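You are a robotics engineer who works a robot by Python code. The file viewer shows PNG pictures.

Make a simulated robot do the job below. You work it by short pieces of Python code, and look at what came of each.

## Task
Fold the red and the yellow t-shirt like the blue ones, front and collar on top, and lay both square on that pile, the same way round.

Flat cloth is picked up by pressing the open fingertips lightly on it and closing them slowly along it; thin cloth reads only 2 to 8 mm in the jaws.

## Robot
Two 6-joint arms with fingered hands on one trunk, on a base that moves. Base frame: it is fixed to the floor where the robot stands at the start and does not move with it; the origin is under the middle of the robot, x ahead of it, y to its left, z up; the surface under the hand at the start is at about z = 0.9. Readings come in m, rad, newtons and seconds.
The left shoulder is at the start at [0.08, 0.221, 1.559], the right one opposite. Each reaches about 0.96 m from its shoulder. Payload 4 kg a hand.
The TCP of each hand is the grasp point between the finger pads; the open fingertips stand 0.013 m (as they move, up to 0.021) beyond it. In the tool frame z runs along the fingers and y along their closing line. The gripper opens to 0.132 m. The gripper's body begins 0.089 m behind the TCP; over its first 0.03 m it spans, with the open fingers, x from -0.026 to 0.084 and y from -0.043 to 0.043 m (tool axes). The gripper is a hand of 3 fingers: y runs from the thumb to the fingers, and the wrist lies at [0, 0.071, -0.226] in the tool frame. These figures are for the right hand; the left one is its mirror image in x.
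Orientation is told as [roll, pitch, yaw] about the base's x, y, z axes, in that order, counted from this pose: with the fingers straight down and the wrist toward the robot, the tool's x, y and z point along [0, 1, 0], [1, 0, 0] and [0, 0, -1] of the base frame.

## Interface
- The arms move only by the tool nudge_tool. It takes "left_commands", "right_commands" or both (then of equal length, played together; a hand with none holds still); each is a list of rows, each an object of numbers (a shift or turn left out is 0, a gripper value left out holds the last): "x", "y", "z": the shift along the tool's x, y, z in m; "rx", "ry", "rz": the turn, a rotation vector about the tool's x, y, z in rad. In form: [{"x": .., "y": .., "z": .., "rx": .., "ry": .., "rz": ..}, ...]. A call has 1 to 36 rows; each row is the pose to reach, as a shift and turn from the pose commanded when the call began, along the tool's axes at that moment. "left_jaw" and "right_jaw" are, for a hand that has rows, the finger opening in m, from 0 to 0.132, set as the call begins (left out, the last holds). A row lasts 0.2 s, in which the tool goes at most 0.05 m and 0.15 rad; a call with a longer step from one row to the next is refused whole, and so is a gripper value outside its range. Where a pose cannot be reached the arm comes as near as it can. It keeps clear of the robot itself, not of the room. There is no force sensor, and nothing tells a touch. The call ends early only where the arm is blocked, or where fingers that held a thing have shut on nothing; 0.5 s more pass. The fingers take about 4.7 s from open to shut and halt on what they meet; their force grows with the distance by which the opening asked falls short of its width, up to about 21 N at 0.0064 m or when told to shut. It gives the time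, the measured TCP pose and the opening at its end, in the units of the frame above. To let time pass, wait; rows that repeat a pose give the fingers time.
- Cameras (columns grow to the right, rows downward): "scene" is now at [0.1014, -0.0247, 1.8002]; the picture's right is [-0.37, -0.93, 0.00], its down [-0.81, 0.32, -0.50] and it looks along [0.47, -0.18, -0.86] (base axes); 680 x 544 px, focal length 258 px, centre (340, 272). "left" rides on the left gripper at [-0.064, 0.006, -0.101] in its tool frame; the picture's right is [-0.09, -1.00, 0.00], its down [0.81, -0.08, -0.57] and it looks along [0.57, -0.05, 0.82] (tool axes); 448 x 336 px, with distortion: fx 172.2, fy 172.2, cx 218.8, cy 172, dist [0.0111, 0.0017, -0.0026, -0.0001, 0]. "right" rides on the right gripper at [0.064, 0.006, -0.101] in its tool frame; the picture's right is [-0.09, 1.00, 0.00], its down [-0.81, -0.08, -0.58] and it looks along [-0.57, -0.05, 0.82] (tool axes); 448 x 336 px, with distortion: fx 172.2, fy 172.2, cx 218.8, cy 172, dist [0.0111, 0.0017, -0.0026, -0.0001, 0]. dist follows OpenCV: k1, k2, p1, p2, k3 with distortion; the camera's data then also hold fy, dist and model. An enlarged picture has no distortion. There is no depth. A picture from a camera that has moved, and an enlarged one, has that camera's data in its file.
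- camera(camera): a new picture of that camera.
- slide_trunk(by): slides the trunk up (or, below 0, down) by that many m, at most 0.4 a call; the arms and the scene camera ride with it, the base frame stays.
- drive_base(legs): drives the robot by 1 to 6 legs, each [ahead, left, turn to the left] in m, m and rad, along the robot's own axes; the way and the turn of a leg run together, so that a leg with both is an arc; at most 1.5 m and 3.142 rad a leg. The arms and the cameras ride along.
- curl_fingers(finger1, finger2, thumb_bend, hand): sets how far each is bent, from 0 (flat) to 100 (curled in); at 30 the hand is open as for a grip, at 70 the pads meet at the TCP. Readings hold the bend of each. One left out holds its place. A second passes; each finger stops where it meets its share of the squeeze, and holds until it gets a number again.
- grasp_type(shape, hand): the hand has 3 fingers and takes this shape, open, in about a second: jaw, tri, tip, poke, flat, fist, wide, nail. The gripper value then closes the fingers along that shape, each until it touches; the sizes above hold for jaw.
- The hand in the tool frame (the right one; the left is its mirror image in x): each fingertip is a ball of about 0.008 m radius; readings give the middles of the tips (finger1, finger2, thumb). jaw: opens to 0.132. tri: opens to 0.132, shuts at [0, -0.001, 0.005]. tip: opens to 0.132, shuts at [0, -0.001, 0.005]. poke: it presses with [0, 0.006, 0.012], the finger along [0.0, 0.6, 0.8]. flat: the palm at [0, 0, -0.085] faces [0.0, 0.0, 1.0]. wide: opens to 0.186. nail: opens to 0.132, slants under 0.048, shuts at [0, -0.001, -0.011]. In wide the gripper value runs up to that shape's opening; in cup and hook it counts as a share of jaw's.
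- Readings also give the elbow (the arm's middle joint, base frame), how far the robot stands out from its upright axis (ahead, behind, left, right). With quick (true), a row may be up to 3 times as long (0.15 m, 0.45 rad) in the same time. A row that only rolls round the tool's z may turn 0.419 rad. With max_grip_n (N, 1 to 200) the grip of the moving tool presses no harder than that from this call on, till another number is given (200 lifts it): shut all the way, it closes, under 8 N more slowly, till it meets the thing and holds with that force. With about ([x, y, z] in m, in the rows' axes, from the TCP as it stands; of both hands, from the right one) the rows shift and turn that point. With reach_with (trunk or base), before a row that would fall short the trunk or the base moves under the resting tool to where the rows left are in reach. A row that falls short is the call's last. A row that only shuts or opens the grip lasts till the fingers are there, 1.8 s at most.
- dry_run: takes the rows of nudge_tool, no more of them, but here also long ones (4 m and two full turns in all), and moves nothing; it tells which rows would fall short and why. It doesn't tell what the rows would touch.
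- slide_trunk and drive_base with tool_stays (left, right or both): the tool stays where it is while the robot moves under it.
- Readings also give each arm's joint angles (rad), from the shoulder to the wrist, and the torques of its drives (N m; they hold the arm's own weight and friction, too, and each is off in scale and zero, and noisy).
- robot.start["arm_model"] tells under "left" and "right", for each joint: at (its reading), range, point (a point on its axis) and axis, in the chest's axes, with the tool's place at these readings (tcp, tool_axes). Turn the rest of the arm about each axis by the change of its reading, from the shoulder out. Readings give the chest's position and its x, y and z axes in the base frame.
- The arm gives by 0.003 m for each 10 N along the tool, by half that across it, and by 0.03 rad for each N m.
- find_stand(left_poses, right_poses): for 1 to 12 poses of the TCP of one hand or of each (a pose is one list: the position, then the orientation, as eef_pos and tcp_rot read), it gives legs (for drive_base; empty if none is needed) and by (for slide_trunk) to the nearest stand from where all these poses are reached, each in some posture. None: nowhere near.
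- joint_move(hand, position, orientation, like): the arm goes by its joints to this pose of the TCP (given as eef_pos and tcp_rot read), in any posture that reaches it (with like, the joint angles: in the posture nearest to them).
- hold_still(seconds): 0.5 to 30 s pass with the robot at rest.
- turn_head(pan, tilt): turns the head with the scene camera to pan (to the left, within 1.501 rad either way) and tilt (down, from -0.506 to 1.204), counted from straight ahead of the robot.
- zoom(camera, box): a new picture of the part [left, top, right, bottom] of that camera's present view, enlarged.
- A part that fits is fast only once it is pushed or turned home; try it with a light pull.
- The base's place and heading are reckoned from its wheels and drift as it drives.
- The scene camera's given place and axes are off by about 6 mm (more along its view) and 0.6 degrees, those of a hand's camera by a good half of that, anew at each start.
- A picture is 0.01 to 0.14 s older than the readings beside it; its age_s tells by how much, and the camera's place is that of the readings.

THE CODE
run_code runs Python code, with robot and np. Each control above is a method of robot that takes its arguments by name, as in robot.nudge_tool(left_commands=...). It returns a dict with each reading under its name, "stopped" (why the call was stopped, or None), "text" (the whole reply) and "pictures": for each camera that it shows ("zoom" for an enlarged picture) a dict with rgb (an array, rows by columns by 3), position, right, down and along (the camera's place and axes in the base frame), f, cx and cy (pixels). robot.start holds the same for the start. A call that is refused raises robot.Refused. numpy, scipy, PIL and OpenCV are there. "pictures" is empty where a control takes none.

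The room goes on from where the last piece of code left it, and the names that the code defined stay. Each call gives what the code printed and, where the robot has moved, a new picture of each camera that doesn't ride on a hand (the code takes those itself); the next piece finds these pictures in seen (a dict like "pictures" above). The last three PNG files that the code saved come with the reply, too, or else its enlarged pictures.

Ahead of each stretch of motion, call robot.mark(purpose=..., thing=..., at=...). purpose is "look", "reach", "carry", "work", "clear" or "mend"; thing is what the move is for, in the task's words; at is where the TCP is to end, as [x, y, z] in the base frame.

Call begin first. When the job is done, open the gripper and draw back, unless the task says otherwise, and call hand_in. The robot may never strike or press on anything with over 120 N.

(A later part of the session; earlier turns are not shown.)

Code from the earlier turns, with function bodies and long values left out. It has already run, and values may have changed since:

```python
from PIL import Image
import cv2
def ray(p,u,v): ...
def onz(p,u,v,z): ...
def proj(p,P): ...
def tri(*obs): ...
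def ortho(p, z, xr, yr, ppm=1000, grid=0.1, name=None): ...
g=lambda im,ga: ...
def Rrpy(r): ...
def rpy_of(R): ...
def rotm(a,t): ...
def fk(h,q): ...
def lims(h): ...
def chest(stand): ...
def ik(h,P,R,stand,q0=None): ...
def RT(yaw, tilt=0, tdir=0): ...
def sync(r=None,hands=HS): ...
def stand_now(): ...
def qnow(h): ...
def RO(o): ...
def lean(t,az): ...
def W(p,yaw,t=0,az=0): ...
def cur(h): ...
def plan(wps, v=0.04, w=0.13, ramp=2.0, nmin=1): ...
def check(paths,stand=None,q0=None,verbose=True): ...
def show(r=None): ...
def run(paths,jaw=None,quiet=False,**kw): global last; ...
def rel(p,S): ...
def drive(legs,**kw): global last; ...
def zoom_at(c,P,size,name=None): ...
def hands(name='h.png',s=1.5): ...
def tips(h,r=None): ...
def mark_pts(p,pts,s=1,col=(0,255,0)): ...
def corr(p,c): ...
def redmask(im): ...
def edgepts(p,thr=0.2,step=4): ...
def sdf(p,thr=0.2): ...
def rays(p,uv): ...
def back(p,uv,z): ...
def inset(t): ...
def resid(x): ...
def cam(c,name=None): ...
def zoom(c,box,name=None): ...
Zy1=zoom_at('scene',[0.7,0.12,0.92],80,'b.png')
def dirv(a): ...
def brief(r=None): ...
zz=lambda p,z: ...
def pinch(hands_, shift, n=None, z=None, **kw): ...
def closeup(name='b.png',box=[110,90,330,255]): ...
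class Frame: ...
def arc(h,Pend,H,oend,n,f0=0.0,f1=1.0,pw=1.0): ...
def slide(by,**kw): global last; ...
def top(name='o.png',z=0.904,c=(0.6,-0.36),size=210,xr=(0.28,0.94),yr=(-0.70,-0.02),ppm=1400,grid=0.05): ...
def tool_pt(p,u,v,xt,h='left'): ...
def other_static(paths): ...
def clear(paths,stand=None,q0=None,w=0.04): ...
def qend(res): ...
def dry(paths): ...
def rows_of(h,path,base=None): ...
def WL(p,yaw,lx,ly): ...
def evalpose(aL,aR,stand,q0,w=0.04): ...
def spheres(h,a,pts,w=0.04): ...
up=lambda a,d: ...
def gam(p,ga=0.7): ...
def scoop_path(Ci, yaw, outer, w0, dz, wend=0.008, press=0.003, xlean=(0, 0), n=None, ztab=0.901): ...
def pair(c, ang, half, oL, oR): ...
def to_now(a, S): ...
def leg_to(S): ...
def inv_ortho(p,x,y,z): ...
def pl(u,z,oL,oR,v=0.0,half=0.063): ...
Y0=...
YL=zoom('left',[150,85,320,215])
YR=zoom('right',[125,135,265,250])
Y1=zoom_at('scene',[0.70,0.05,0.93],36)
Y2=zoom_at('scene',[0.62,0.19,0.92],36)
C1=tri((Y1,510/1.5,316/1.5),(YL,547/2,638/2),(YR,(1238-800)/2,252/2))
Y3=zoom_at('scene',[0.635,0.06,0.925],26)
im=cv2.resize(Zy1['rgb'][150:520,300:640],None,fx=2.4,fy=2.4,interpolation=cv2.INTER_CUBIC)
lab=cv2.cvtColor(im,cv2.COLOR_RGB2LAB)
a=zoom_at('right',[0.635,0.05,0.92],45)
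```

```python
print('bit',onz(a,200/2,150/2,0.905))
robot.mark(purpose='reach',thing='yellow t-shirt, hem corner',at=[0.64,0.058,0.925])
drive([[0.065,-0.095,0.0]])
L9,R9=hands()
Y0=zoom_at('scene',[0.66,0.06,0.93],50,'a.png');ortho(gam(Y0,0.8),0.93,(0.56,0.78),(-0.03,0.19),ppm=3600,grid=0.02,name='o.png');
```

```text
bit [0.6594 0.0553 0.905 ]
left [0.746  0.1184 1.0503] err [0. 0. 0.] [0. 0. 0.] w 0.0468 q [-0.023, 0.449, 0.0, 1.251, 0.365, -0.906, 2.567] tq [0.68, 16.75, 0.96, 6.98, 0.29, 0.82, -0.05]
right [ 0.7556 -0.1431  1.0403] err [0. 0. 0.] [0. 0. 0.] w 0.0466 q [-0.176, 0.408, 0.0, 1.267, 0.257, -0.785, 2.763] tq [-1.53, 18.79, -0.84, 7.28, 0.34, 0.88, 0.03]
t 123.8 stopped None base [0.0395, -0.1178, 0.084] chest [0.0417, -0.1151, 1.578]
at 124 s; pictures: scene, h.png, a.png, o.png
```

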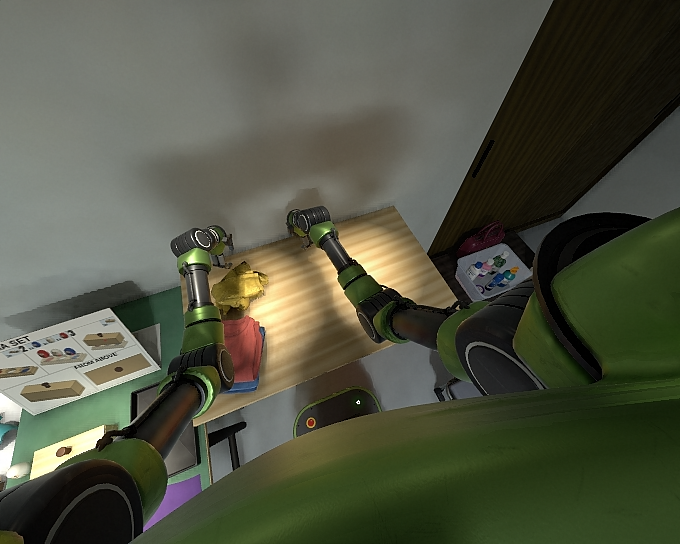

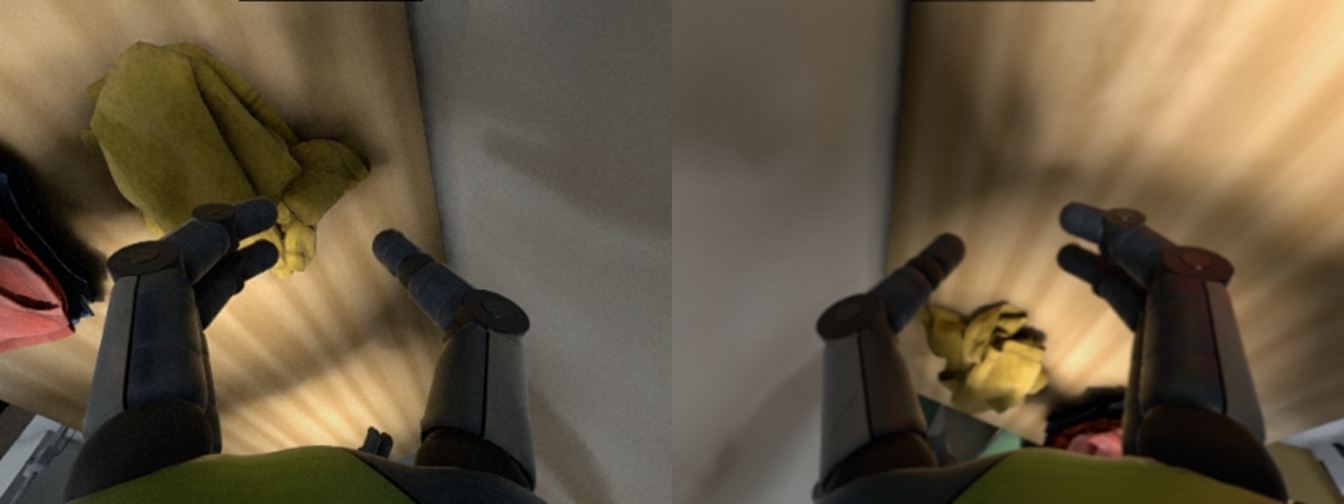

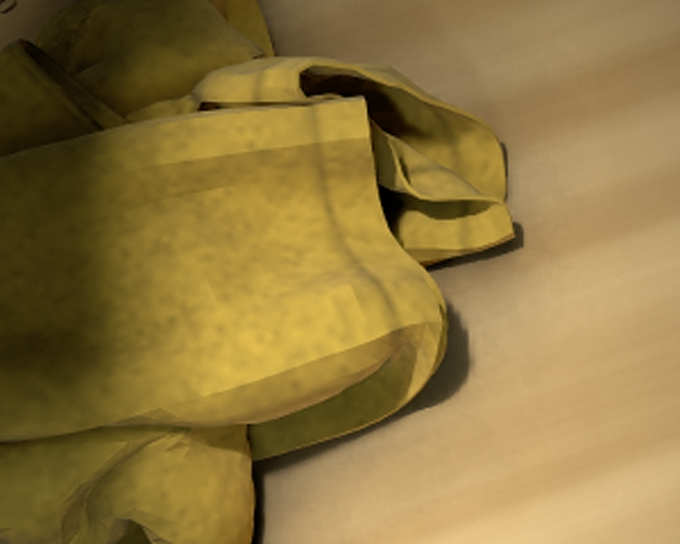

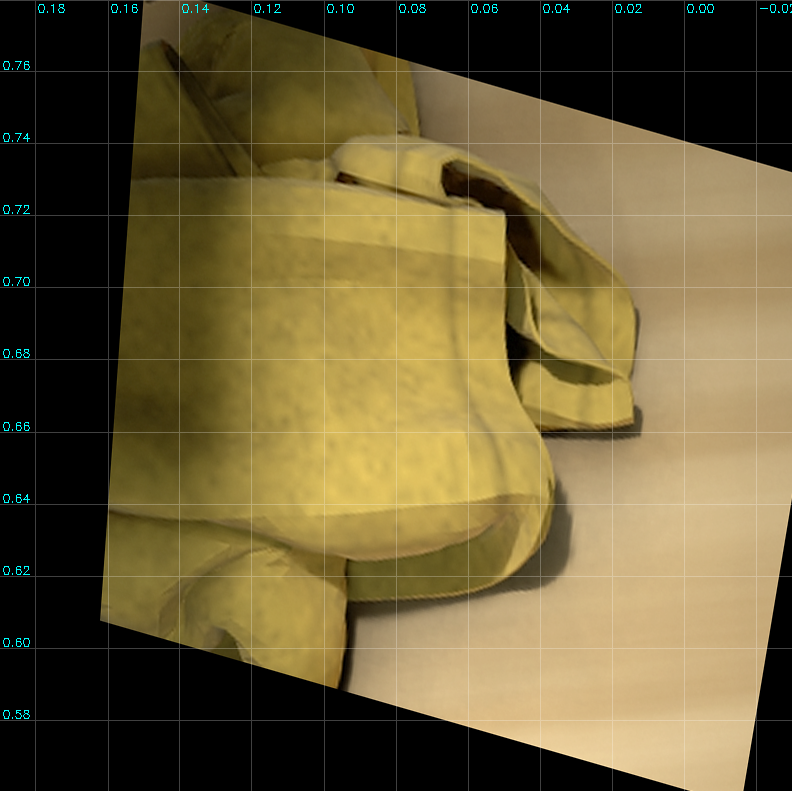

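```python
SL=scoop_path((0.668,0.058),168,'fingers',0.046,0.007,wend=0.006,press=0.0,ztab=0.9035,xlean=(-1,-5))
P=plan({'left':[up(SL[0],0.075)+[0.015,0.01,0,0,0,0],up(SL[0],0.035),SL[0]]},v=0.025)
clear({'left':np.vstack([P['left'],SL[1:]])})
if dry({'left':np.vstack([P['left'],SL[1:]])}):
    run(P,jaw=0.046);brief();closeup('a.png',box=[90,70,350,265])
    run({'left':SL[1:]},jaw=0.0);brief();closeup(box=[90,70,350,265])
```

```text
left n 20 maxerr 0.0000 at 7 min margin 0.15 q end [-0.08  0.16  1.22  0.59 -0.44  2.55] elbow zmin 1.21
right n 20 maxerr 0.0000 at 0 min margin 0.24 q end [-0.18  0.42  1.25  0.25 -0.78  2.76] elbow zmin 1.25
arm gap 0.170 row 4 [22, 22] wall gap 0.080 lowest 0.897
every row is in reach
left [0.6379 0.0651 0.9194] err [ 0.0004  0.0002 -0.0001] [-0.003  0.005 -0.001] w 0.0468 q [-0.098, 0.204, 0.0, 1.236, 0.337, -0.674, 2.8] tq [0.38, 11.07, 0.29, 6.54, 0.14, 0.75, 0.04]
right [ 0.7563 -0.143   1.0396] err [ 0.0007  0.0001 -0.0007] [0. 0. 0.] w 0.0466 q [-0.176, 0.412, 0.0, 1.26, 0.258, -0.784, 2.761] tq [-1.68, 18.16, -0.54, 8.04, 0.38, 0.83, 0.0]
t 126.1 stopped None base [0.0393, -0.1175, 0.084] chest [0.0416, -0.1156, 1.578]
left z 0.9194 cmd 0.9195 w 0.0468 tips [[-0.0121, 0.0314, 0.0053], [0.0118, 0.0306, 0.0054], [0.0, -0.0324, 0.0049]] tq [0.38, 11.07, 0.29, 6.54, 0.14, 0.75, 0.04]
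right z 1.0396 cmd 1.0403 w 0.0466 tips [[0.0127, 0.0312, 0.005], [-0.0119, 0.0312, 0.0044], [0.0004, -0.0318, 0.004]] tq [-1.68, 18.16, -0.54, 8.04, 0.38, 0.83, 0.0]
left [0.6567 0.0611 0.919 ] err [ 0.0002  0.0002 -0.0002] [ 0.006  0.002 -0.003] w 0.0 q [-0.091, 0.154, 0.0, 1.227, 0.574, -0.435, 2.564] tq [0.08, 9.93, 1.39, 6.27, 0.03, 0.44, 0.12]
right [ 0.7564 -0.1431  1.0395] err [ 0.0008  0.     -0.0008] [0. 0. 0.] w 0.0466 q [-0.175, 0.412, 0.0, 1.258, 0.258, -0.784, 2.761] tq [-1.47, 18.04, -0.95, 7.96, 0.34, 0.75, 0.05]
t 128.9 stopped None base [0.0393, -0.1175, 0.084] chest [0.0415, -0.1156, 1.578]
left z 0.9190 cmd 0.9192 w 0.0 tips [[-0.0126, 0.0094, 0.0059], [0.0114, 0.0063, 0.0055], [-0.0002, -0.0116, 0.0046]] tq [0.08, 9.93, 1.39, 6.27, 0.03, 0.44, 0.12]
right z 1.0395 cmd 1.0403 w 0.0466 tips [[0.0127, 0.0312, 0.005], [-0.0119, 0.0312, 0.0044], [0.0004, -0.0318, 0.004]] tq [-1.47, 18.04, -0.95, 7.96, 0.34, 0.75, 0.05]
at 129 s; pictures: scene, a.png, b.png
```

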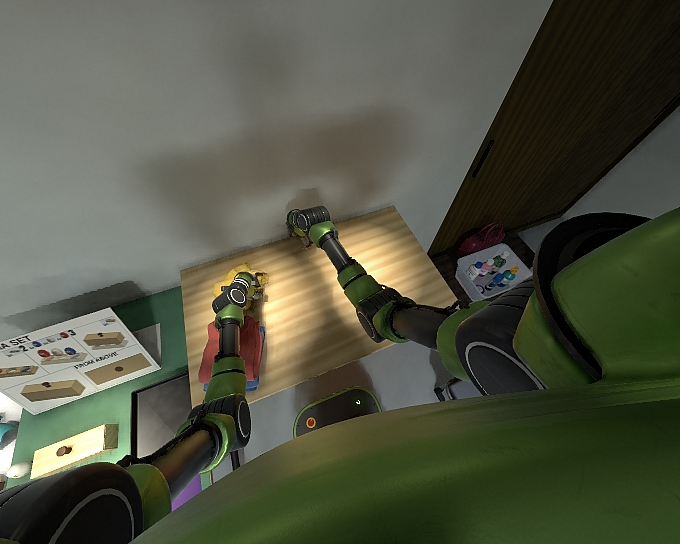

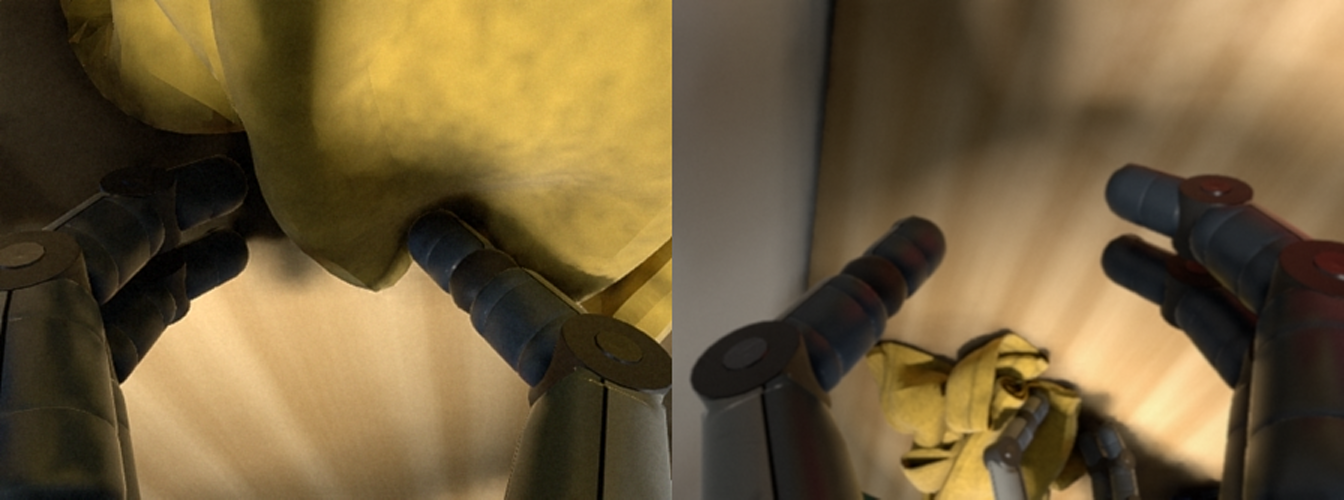

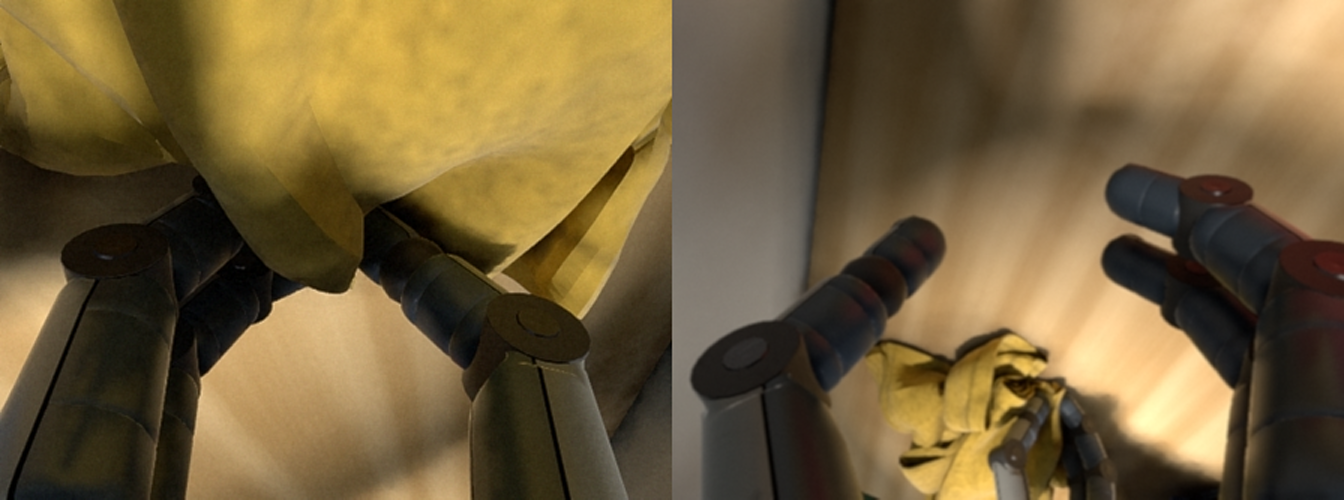

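```python
robot.mark(purpose='work',thing='yellow t-shirt, lift the hem corner',at=[0.64,0.13,1.08])
P=plan({'left':[WL([0.65,0.075,0.99],160,16,-8),WL([0.635,0.13,1.07],150,18,-10)],'right':[WL([0.72,-0.11,1.02],-150,10,4),WL([0.68,-0.07,1.0],-150,6,6)]},v=0.028)
clear(P)
if dry(P):
    run(P);L9,R9=hands()
    Y0=zoom_at('scene',[0.68,0.08,0.96],90);Image.fromarray(cv2.resize(g(Y0['rgb'],0.7),None,fx=1.5,fy=1.5,interpolation=cv2.INTER_CUBIC)).save('a.png')
    YR=zoom_at('right',[0.68,0.06,0.94],170);Image.fromarray(cv2.resize(g(YR['rgb'],0.7),None,fx=2.2,fy=2.2,interpolation=cv2.INTER_CUBIC)).save('b.png')
```

```text
left n 9 maxerr 0.0000 at 1 min margin 0.44 q end [ 0.14  0.11  1.71  0.75 -1.05  2.28] elbow zmin 1.21
right n 9 maxerr 0.0000 at 5 min margin 0.01 q end [-0.33  0.34  1.28  0.15 -0.79  2.99] elbow zmin 1.24
arm gap 0.133 row 5 [28, 22] wall gap 0.094 lowest 0.904
every row is in reach
left [0.6356 0.1308 1.0698] err [ 0.0006  0.0008 -0.0002] [0.005 0.003 0.002] w 0.0 q [0.134, 0.105, 0.0, 1.721, 0.737, -1.045, 2.286] tq [0.46, 10.92, 0.53, 7.26, 0.39, 0.61, -0.04]
right [ 0.6804 -0.0692  0.9999] err [ 0.0004  0.0008 -0.0001] [-0.001 -0.005  0.002] w 0.0466 q [-0.332, 0.325, 0.0, 1.295, 0.154, -0.784, 2.983] tq [-1.46, 16.75, -0.82, 7.98, 0.43, 0.77, 0.06]
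t 131.5 stopped None base [0.0393, -0.1175, 0.084] chest [0.0412, -0.1149, 1.578]
at 132 s; pictures: scene, h.png, a.png, b.png
```

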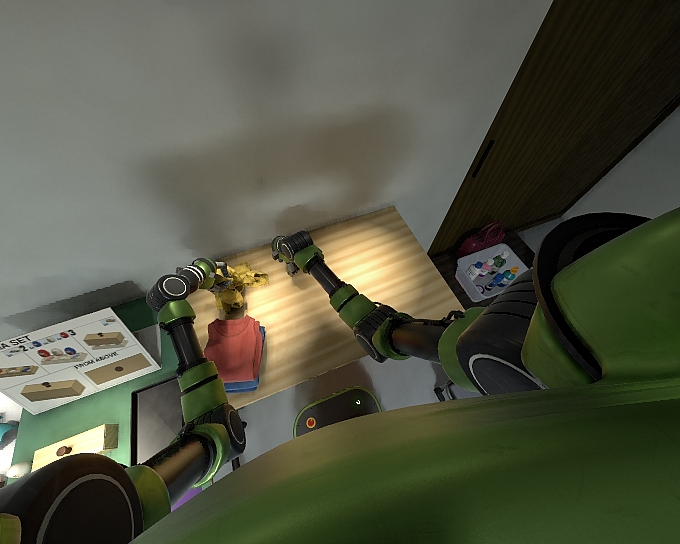

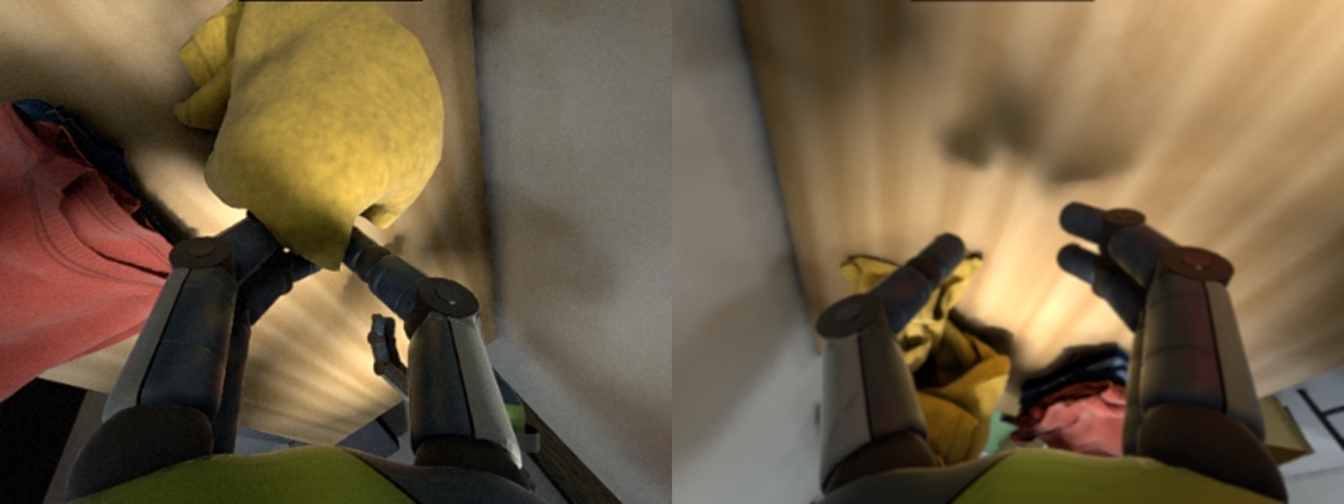

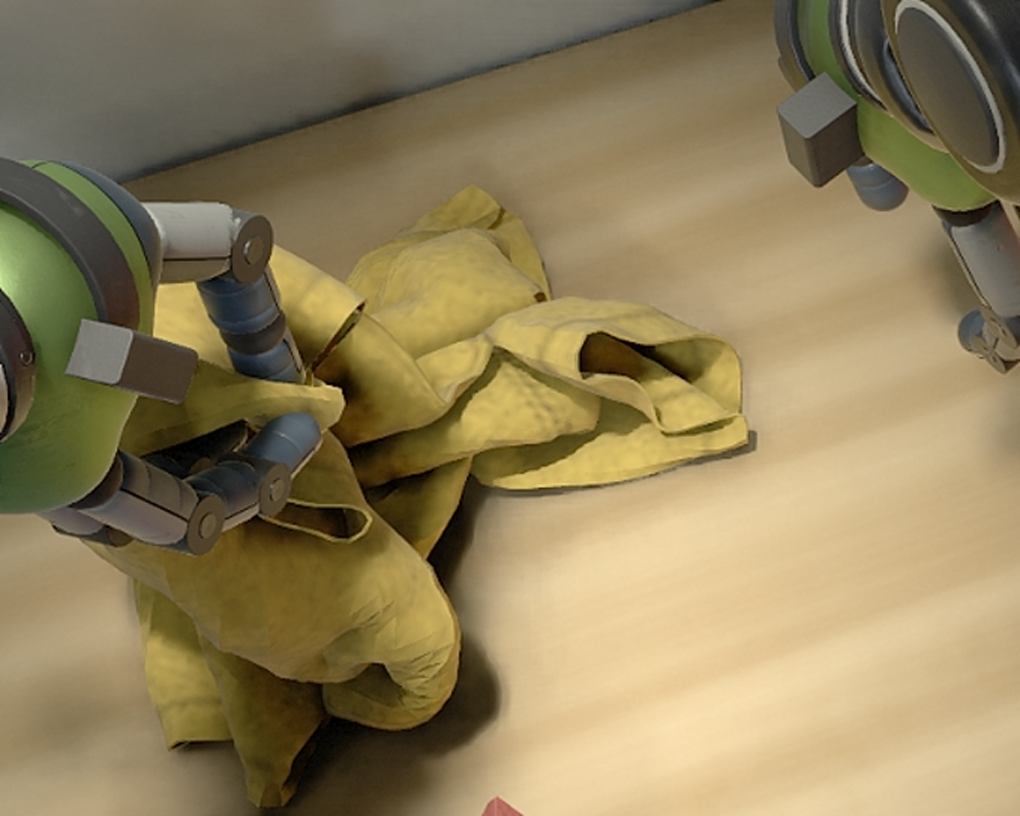

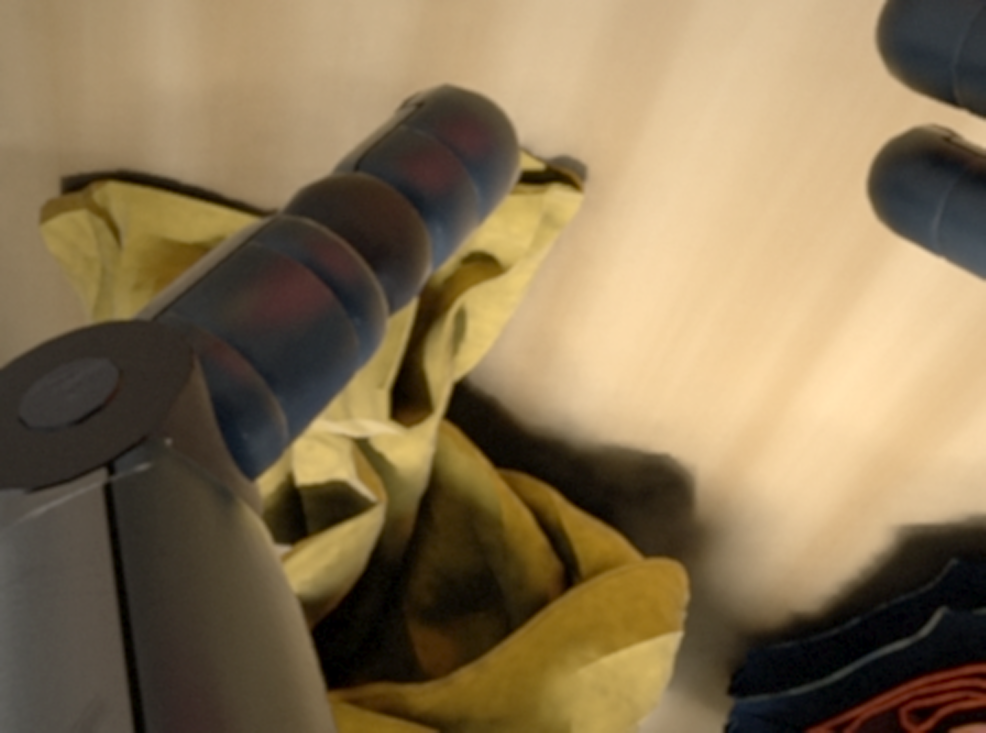

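```python
def enh(im,s=1.5,ga=0.7,cl=2.0):
    im=cv2.resize(g(im,ga),None,fx=s,fy=s,interpolation=cv2.INTER_CUBIC)
    lab=cv2.cvtColor(im,cv2.COLOR_RGB2LAB);lab[...,0]=cv2.createCLAHE(cl,(4,4)).apply(lab[...,0]);return cv2.cvtColor(lab,cv2.COLOR_LAB2RGB)
def sv(im,n): Image.fromarray(im).save(n)
Y1=zoom_at('scene',[0.73,0.10,0.93],48);sv(enh(Y1['rgb']),'a.png')
Y2=zoom_at('scene',[0.64,0.15,0.97],48);sv(enh(Y2['rgb']),'b.png')
YL=zoom('left',[100,0,340,200]);sv(enh(YL['rgb'],2.2),'c.png')
```

```text
at 132 s; pictures: a.png, b.png, c.png
```

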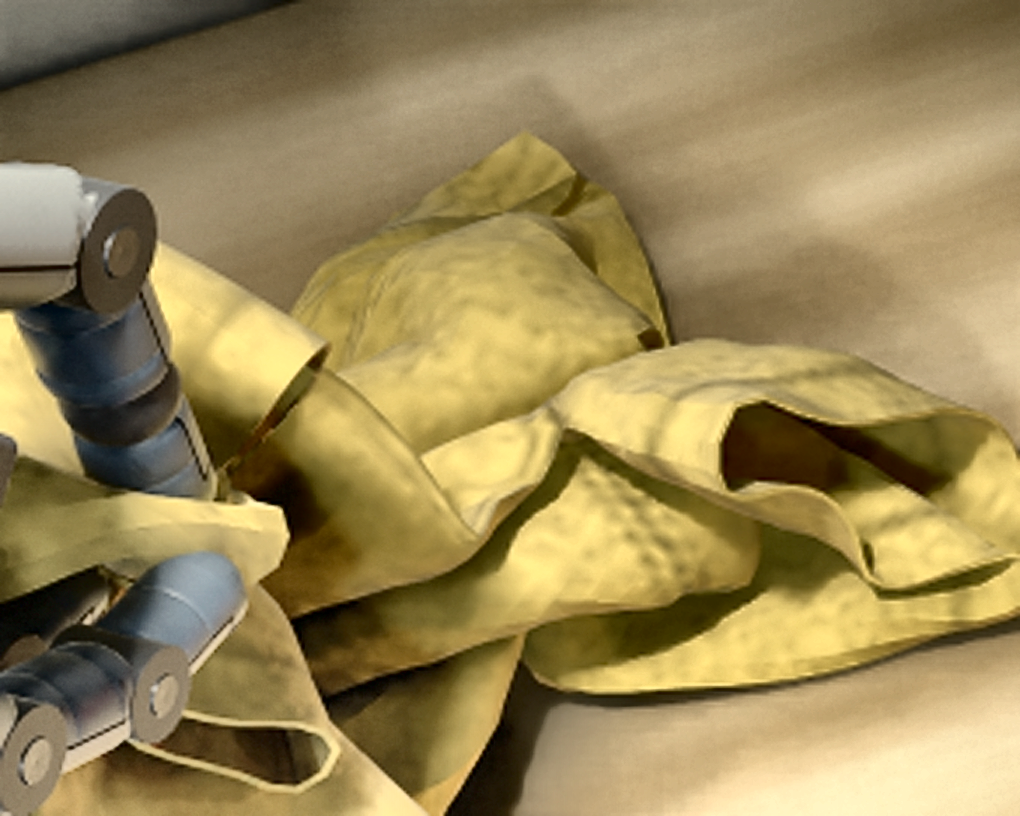

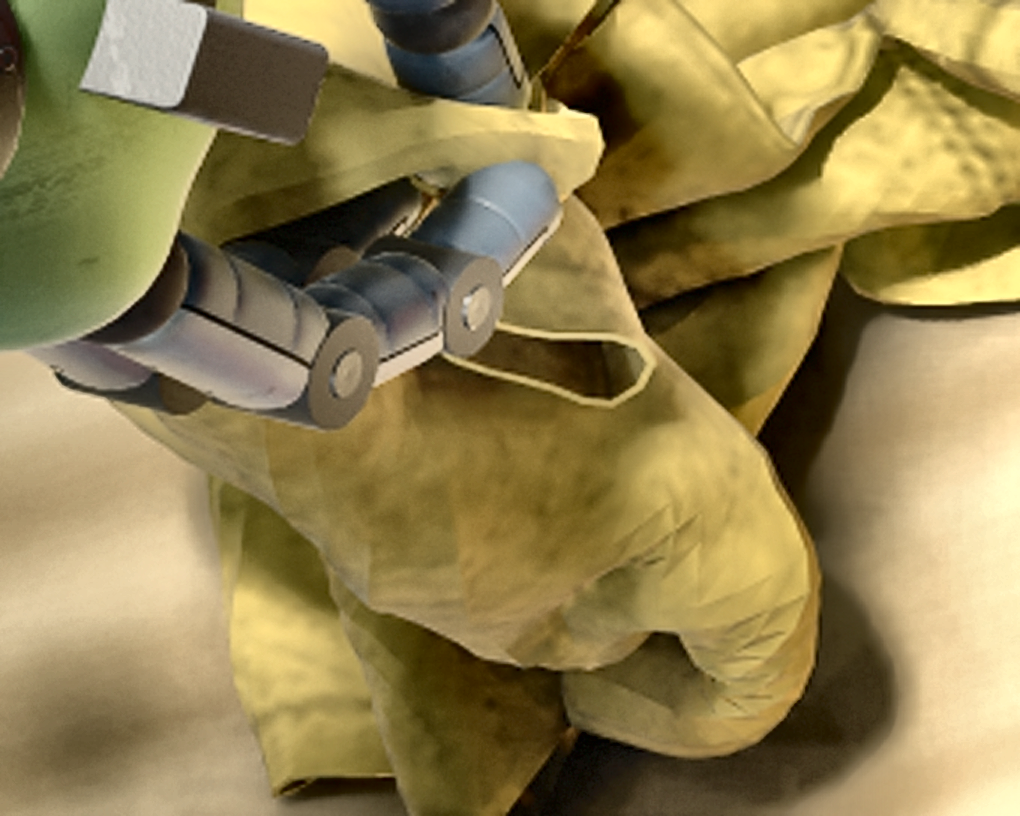

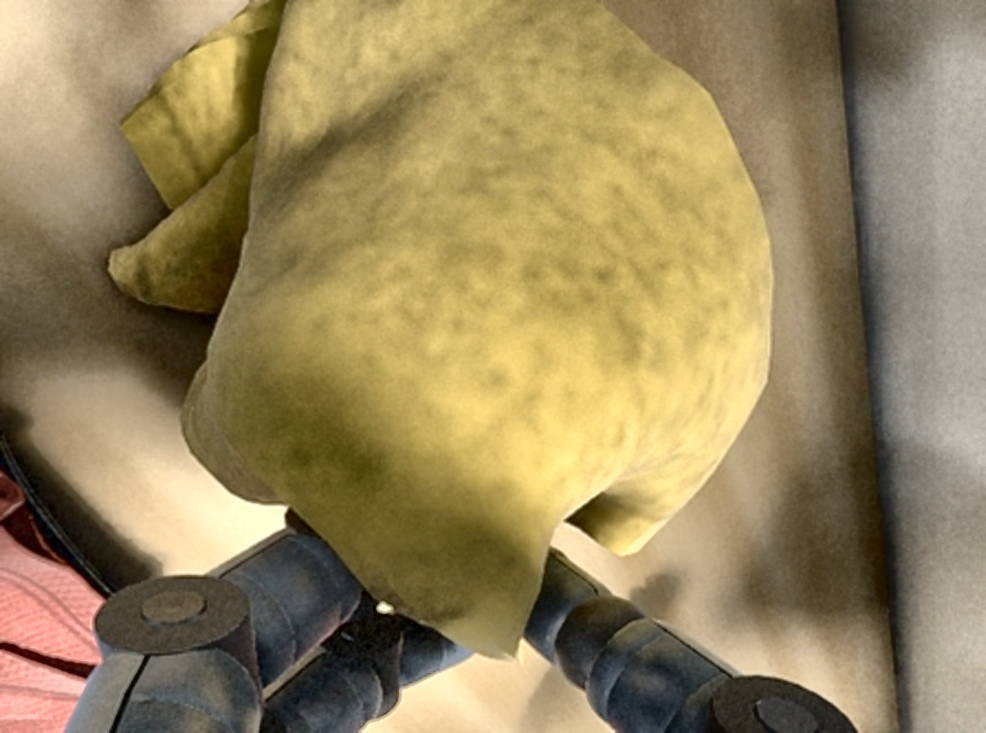

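```python
for z in (0.94,0.955,0.97): print(z,onz(Y1,555/1.5,412/1.5,z),onz(Y1,735/1.5,402/1.5,z))
robot.mark(purpose='reach',thing='yellow t-shirt, other sleeve',at=[0.705,0.075,0.95])
P=plan({'right':[WL([0.70,0.03,1.015],-148,8,24)]},v=0.03)
clear(P)
if dry(P):
    run(P);L9,R9=hands()
    Y1=zoom_at('scene',[0.72,0.08,0.94],48);sv(enh(Y1['rgb']),'a.png')
    YR=zoom_at('right',[0.71,0.08,0.94],190);sv(enh(YR['rgb'],2.2),'b.png')
```

```text
0.94 [0.7241 0.0921 0.94  ] [0.7168 0.0594 0.94  ]
0.955 [0.7141 0.0883 0.955 ] [0.707  0.0561 0.955 ]
0.97 [0.7041 0.0845 0.97  ] [0.6971 0.0529 0.97  ]
left n 6 maxerr 0.0000 at 0 min margin 0.72 q end [ 0.14  0.11  1.71  0.75 -1.05  2.28] elbow zmin 1.21
right n 6 maxerr 0.0000 at 0 min margin 0.01 q end [-0.38  0.43  1.08  0.53 -0.53  2.84] elbow zmin 1.24
arm gap 0.084 row 5 [28, 22] wall gap 0.130 lowest 0.984
every row is in reach
left [0.6357 0.1307 1.0695] err [ 0.0007  0.0007 -0.0005] [0.003 0.004 0.003] w 0.0 q [0.133, 0.105, 0.0, 1.721, 0.735, -1.044, 2.288] tq [0.67, 9.82, 0.95, 7.59, 0.4, 0.71, -0.04]
right [0.701  0.0306 1.014 ] err [ 0.001   0.0006 -0.001 ] [ 0.003  0.    -0.001] w 0.0466 q [-0.377, 0.426, 0.0, 1.093, 0.543, -0.531, 2.829] tq [-1.85, 18.91, -0.64, 7.96, 0.53, 0.87, 0.01]
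t 133.3 stopped None base [0.0393, -0.1175, 0.084] chest [0.0415, -0.1148, 1.578]
at 133 s; pictures: scene, h.png, a.png, b.png
```

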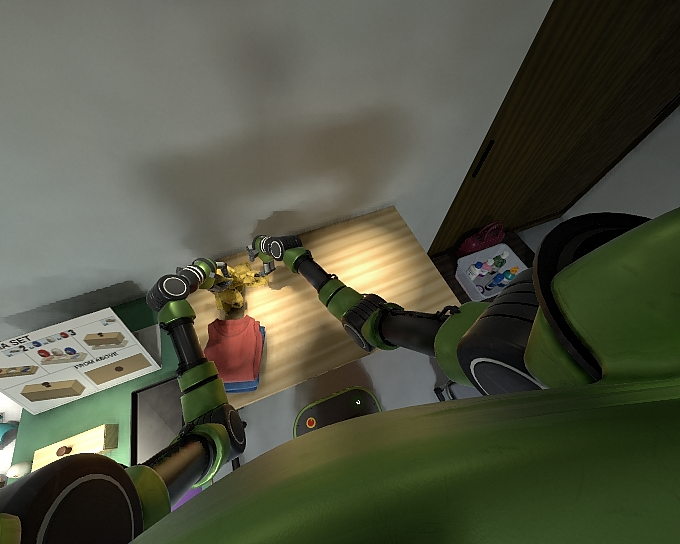

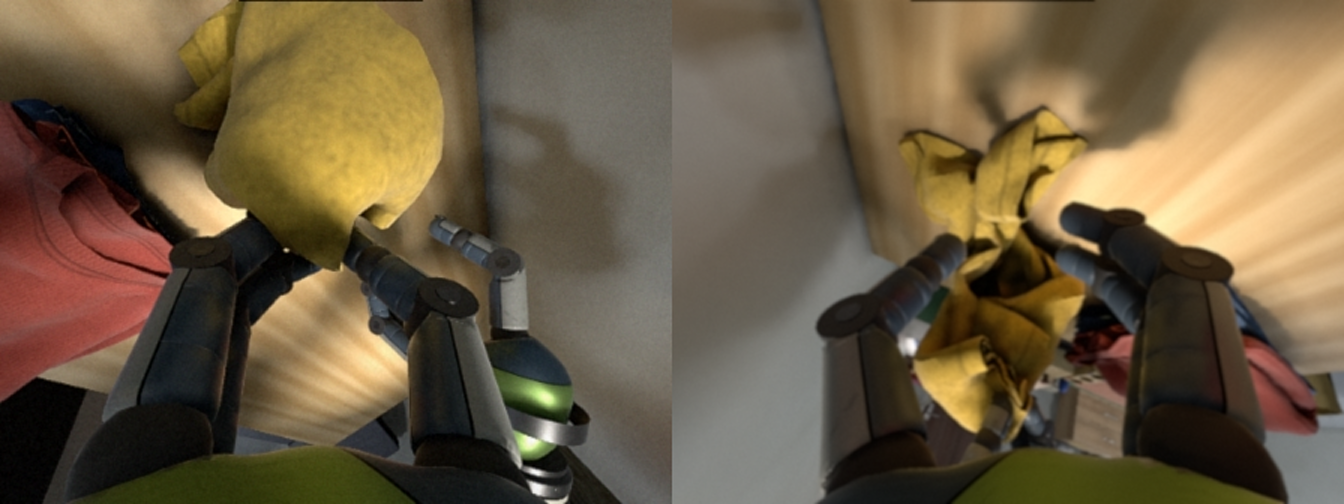

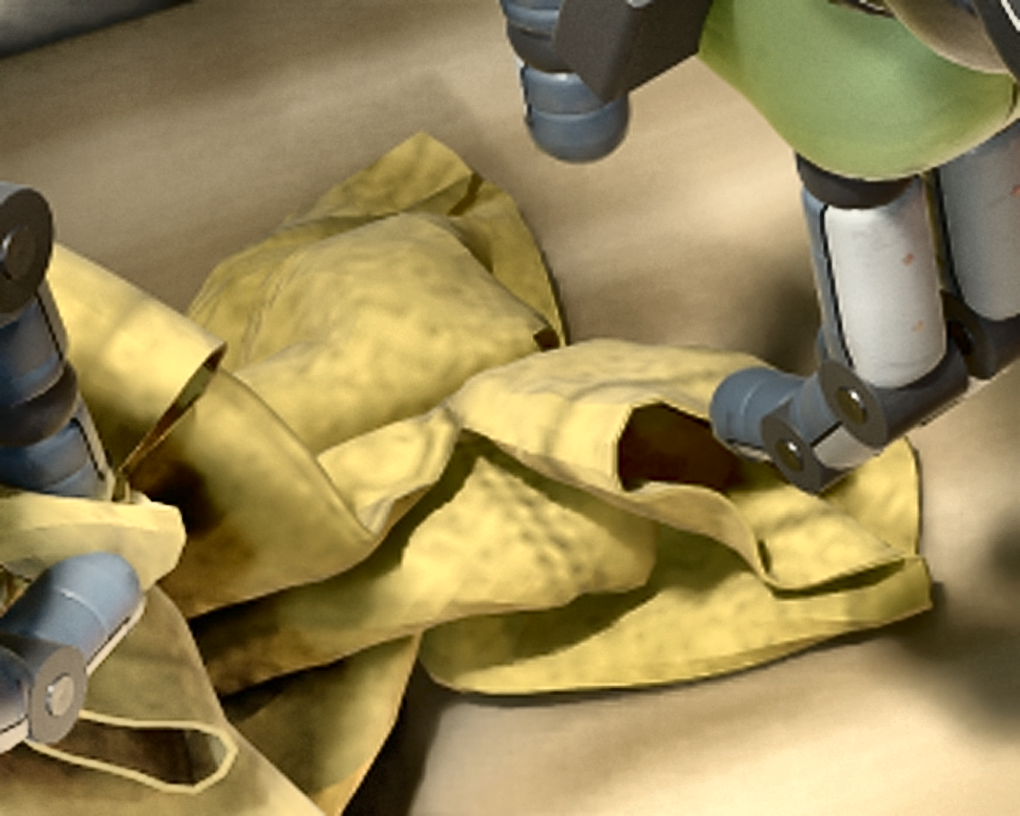

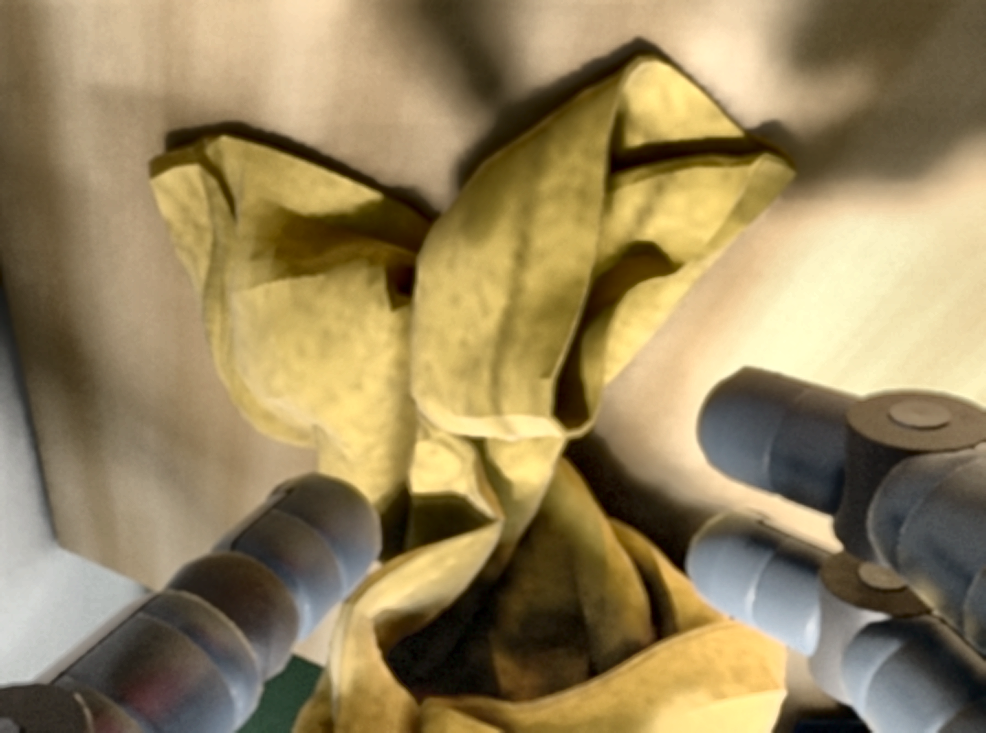

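```python
print(tri((Y1,930/1.5,605/1.5),(YR,793/2.2,172/2.2)))
SR=scoop_path((0.702,0.045),-138,'fingers',0.046,0.006,wend=0.006,press=0.0,ztab=0.9025,xlean=(0,0))
P=plan({'right':[up(SR[0],0.04),SR[0]]},v=0.022)
clear({'right':np.vstack([P['right'],SR[1:]])})
if dry({'right':np.vstack([P['right'],SR[1:]])}):
    run(P,jaw=0.046);brief();closeup('a.png',box=[90,70,350,265])
    run({'right':SR[1:]},jaw=0.0);brief();closeup(box=[90,70,350,265])
```

```text
(array([0.6768, 0.0188, 0.9111]), [0.002795815904232274, 0.0027958159042323783])
left n 18 maxerr 0.0000 at 0 min margin 0.72 q end [ 0.14  0.11  1.71  0.75 -1.05  2.28] elbow zmin 1.21
right n 18 maxerr 0.0000 at 1 min margin 0.14 q end [-0.47  0.6   0.56  0.67 -0.24  2.38] elbow zmin 1.25
arm gap 0.047 row 4 [31, 18] wall gap 0.131 lowest 0.898
every row is in reach
left [0.6354 0.1309 1.0695] err [ 0.0004  0.0009 -0.0005] [0.003 0.004 0.003] w 0.0 q [0.133, 0.103, 0.0, 1.721, 0.735, -1.044, 2.288] tq [0.09, 10.76, 1.32, 7.34, 0.55, 0.76, 0.07]
right [0.6802 0.0248 0.9174] err [ 0.0015  0.0007 -0.0006] [-0.001  0.001  0.002] w 0.0466 q [-0.468, 0.63, 0.0, 0.564, 0.321, -0.426, 2.717] tq [-1.63, 20.51, -1.08, 6.33, 0.29, 0.61, 0.0]
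t 136.0 stopped None base [0.0393, -0.1175, 0.084] chest [0.0414, -0.1145, 1.578]
left z 1.0695 cmd 1.0700 w 0.0 tips [[-0.0126, 0.0094, 0.0059], [0.0114, 0.0063, 0.0055], [-0.0002, -0.0103, 0.006]] tq [0.09, 10.76, 1.32, 7.34, 0.55, 0.76, 0.07]
right z 0.9174 cmd 0.9180 w 0.0466 tips [[0.0127, 0.0312, 0.005], [-0.0119, 0.0312, 0.0044], [0.0004, -0.0318, 0.004]] tq [-1.63, 20.51, -1.08, 6.33, 0.29, 0.61, 0.0]
left [0.6354 0.1308 1.0696] err [ 0.0004  0.0008 -0.0004] [0.003 0.004 0.003] w 0.0 q [0.133, 0.103, 0.0, 1.721, 0.735, -1.044, 2.288] tq [-0.07, 10.31, 0.51, 7.34, 0.46, 0.79, -0.01]
right [0.6942 0.0371 0.9174] err [ 0.001   0.     -0.0004] [-0.002 -0.001  0.001] w 0.0 q [-0.463, 0.583, 0.0, 0.586, 0.667, -0.251, 2.382] tq [-1.6, 19.25, -0.86, 6.48, 0.29, 0.53, 0.09]
t 138.7 stopped None base [0.0393, -0.1175, 0.084] chest [0.0413, -0.1146, 1.578]
left z 1.0696 cmd 1.0700 w 0.0 tips [[-0.0126, 0.0094, 0.0059], [0.0114, 0.0063, 0.0055], [-0.0002, -0.0103, 0.006]] tq [-0.07, 10.31, 0.51, 7.34, 0.46, 0.79, -0.01]
right z 0.9174 cmd 0.9178 w 0.0 tips [[0.0115, 0.0077, 0.0072], [-0.0115, 0.0034, 0.0071], [0.0003, -0.0073, 0.0057]] tq [-1.6, 19.25, -0.86, 6.48, 0.29, 0.53, 0.09]
at 139 s; pictures: scene, a.png, b.png
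```

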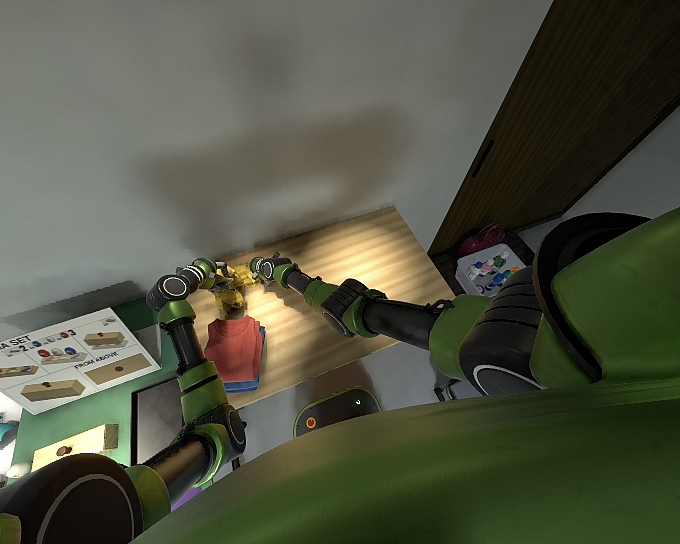

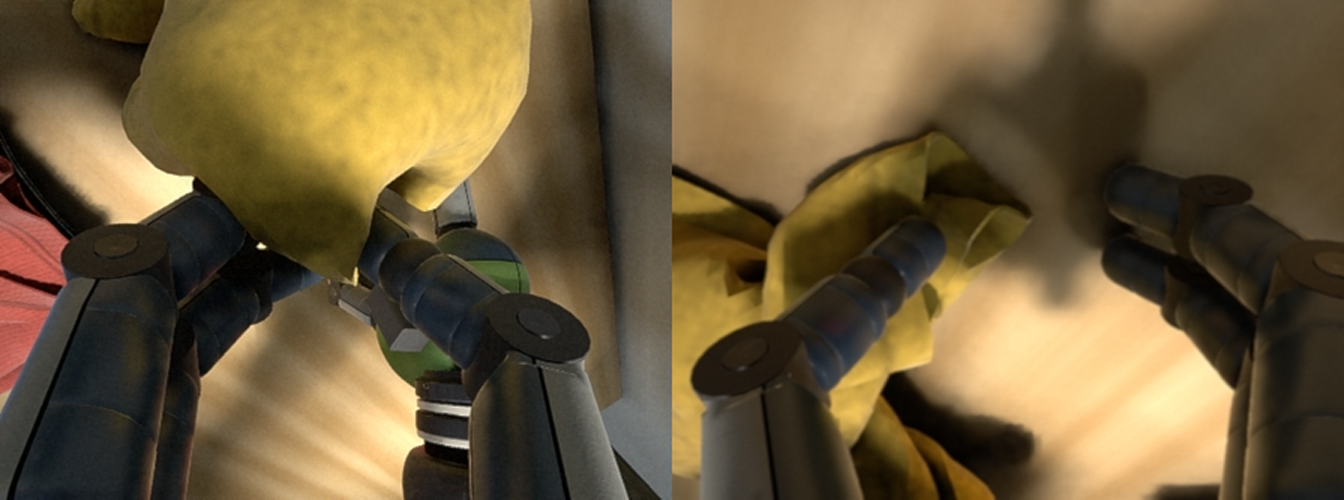

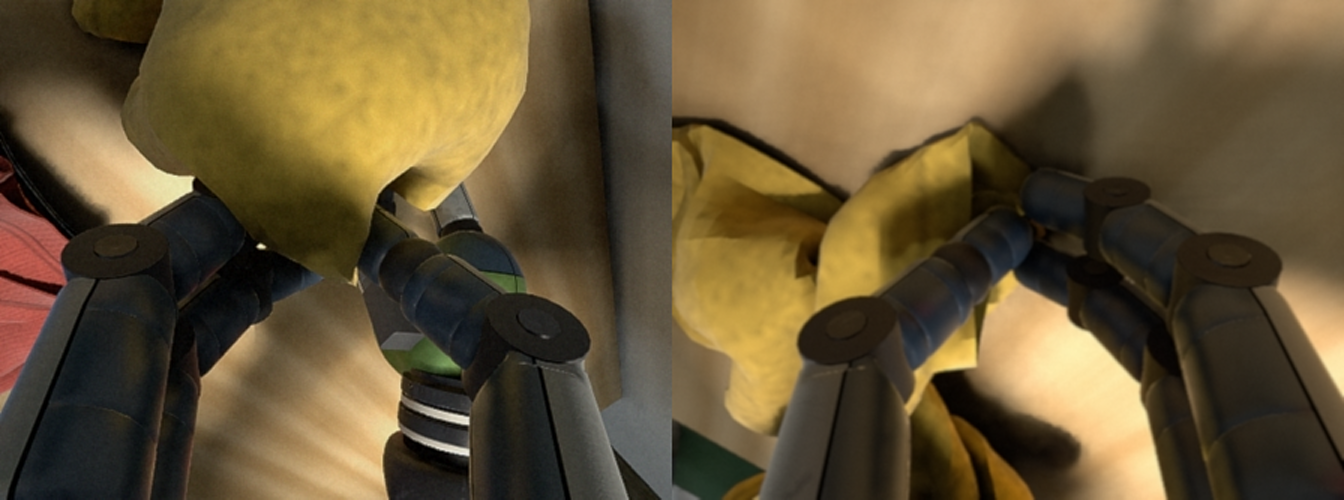

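```python
robot.mark(purpose='work',thing='yellow t-shirt, spread by the sleeves',at=[0.68,-0.06,1.05])
P=plan({'right':[WL([0.692,0.02,0.97],-140,12,12),WL([0.68,-0.05,1.05],-142,16,16)],'left':[WL([0.645,0.135,1.08],150,19,-11),WL([0.665,0.14,1.11],150,22,-14)]},v=0.025)
clear(P)
if dry(P):
    run(P);brief();closeup(box=[90,70,350,265])
    Y0=zoom_at('scene',[0.68,0.06,1.0],110);sv(enh(Y0['rgb'],1.5,0.7,1.0),'a.png')
```

```text
left n 9 maxerr 0.0000 at 8 min margin 0.73 q end [ 0.18  0.18  1.7   0.85 -1.07  2.26] elbow zmin 1.21
right n 9 maxerr 0.0000 at 4 min margin 0.24 q end [-0.32  0.23  1.48  0.42 -0.69  2.72] elbow zmin 1.22
arm gap 0.058 row 0 [34, 18] wall gap 0.142 lowest 0.904
every row is in reach
left [0.6657 0.1403 1.1096] err [ 0.0007  0.0003 -0.0004] [0.001 0.005 0.003] w 0.0 q [0.176, 0.175, 0.0, 1.705, 0.838, -1.063, 2.274] tq [0.59, 12.23, 0.89, 7.81, 0.44, 0.61, 0.0]
right [ 0.6804 -0.0504  1.0501] err [ 0.0004 -0.0004  0.0001] [ 0.002 -0.002  0.002] w 0.0 q [-0.309, 0.222, 0.0, 1.494, 0.438, -0.686, 2.702] tq [-1.71, 15.31, -0.49, 7.75, 0.42, 0.9, 0.12]
t 141.1 stopped None base [0.0393, -0.1175, 0.084] chest [0.0413, -0.115, 1.578]
left z 1.1096 cmd 1.1100 w 0.0 tips [[-0.0126, 0.0094, 0.0059], [0.0114, 0.0063, 0.0055], [-0.0002, -0.0103, 0.006]] tq [0.59, 12.23, 0.89, 7.81, 0.44, 0.61, 0.0]
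right z 1.0501 cmd 1.0500 w 0.0 tips [[0.0119, 0.0067, 0.0057], [-0.0121, 0.0006, 0.006], [-0.0003, -0.006, 0.005]] tq [-1.71, 15.31, -0.49, 7.75, 0.42, 0.9, 0.12]
at 141 s; pictures: scene, b.png, a.png
```

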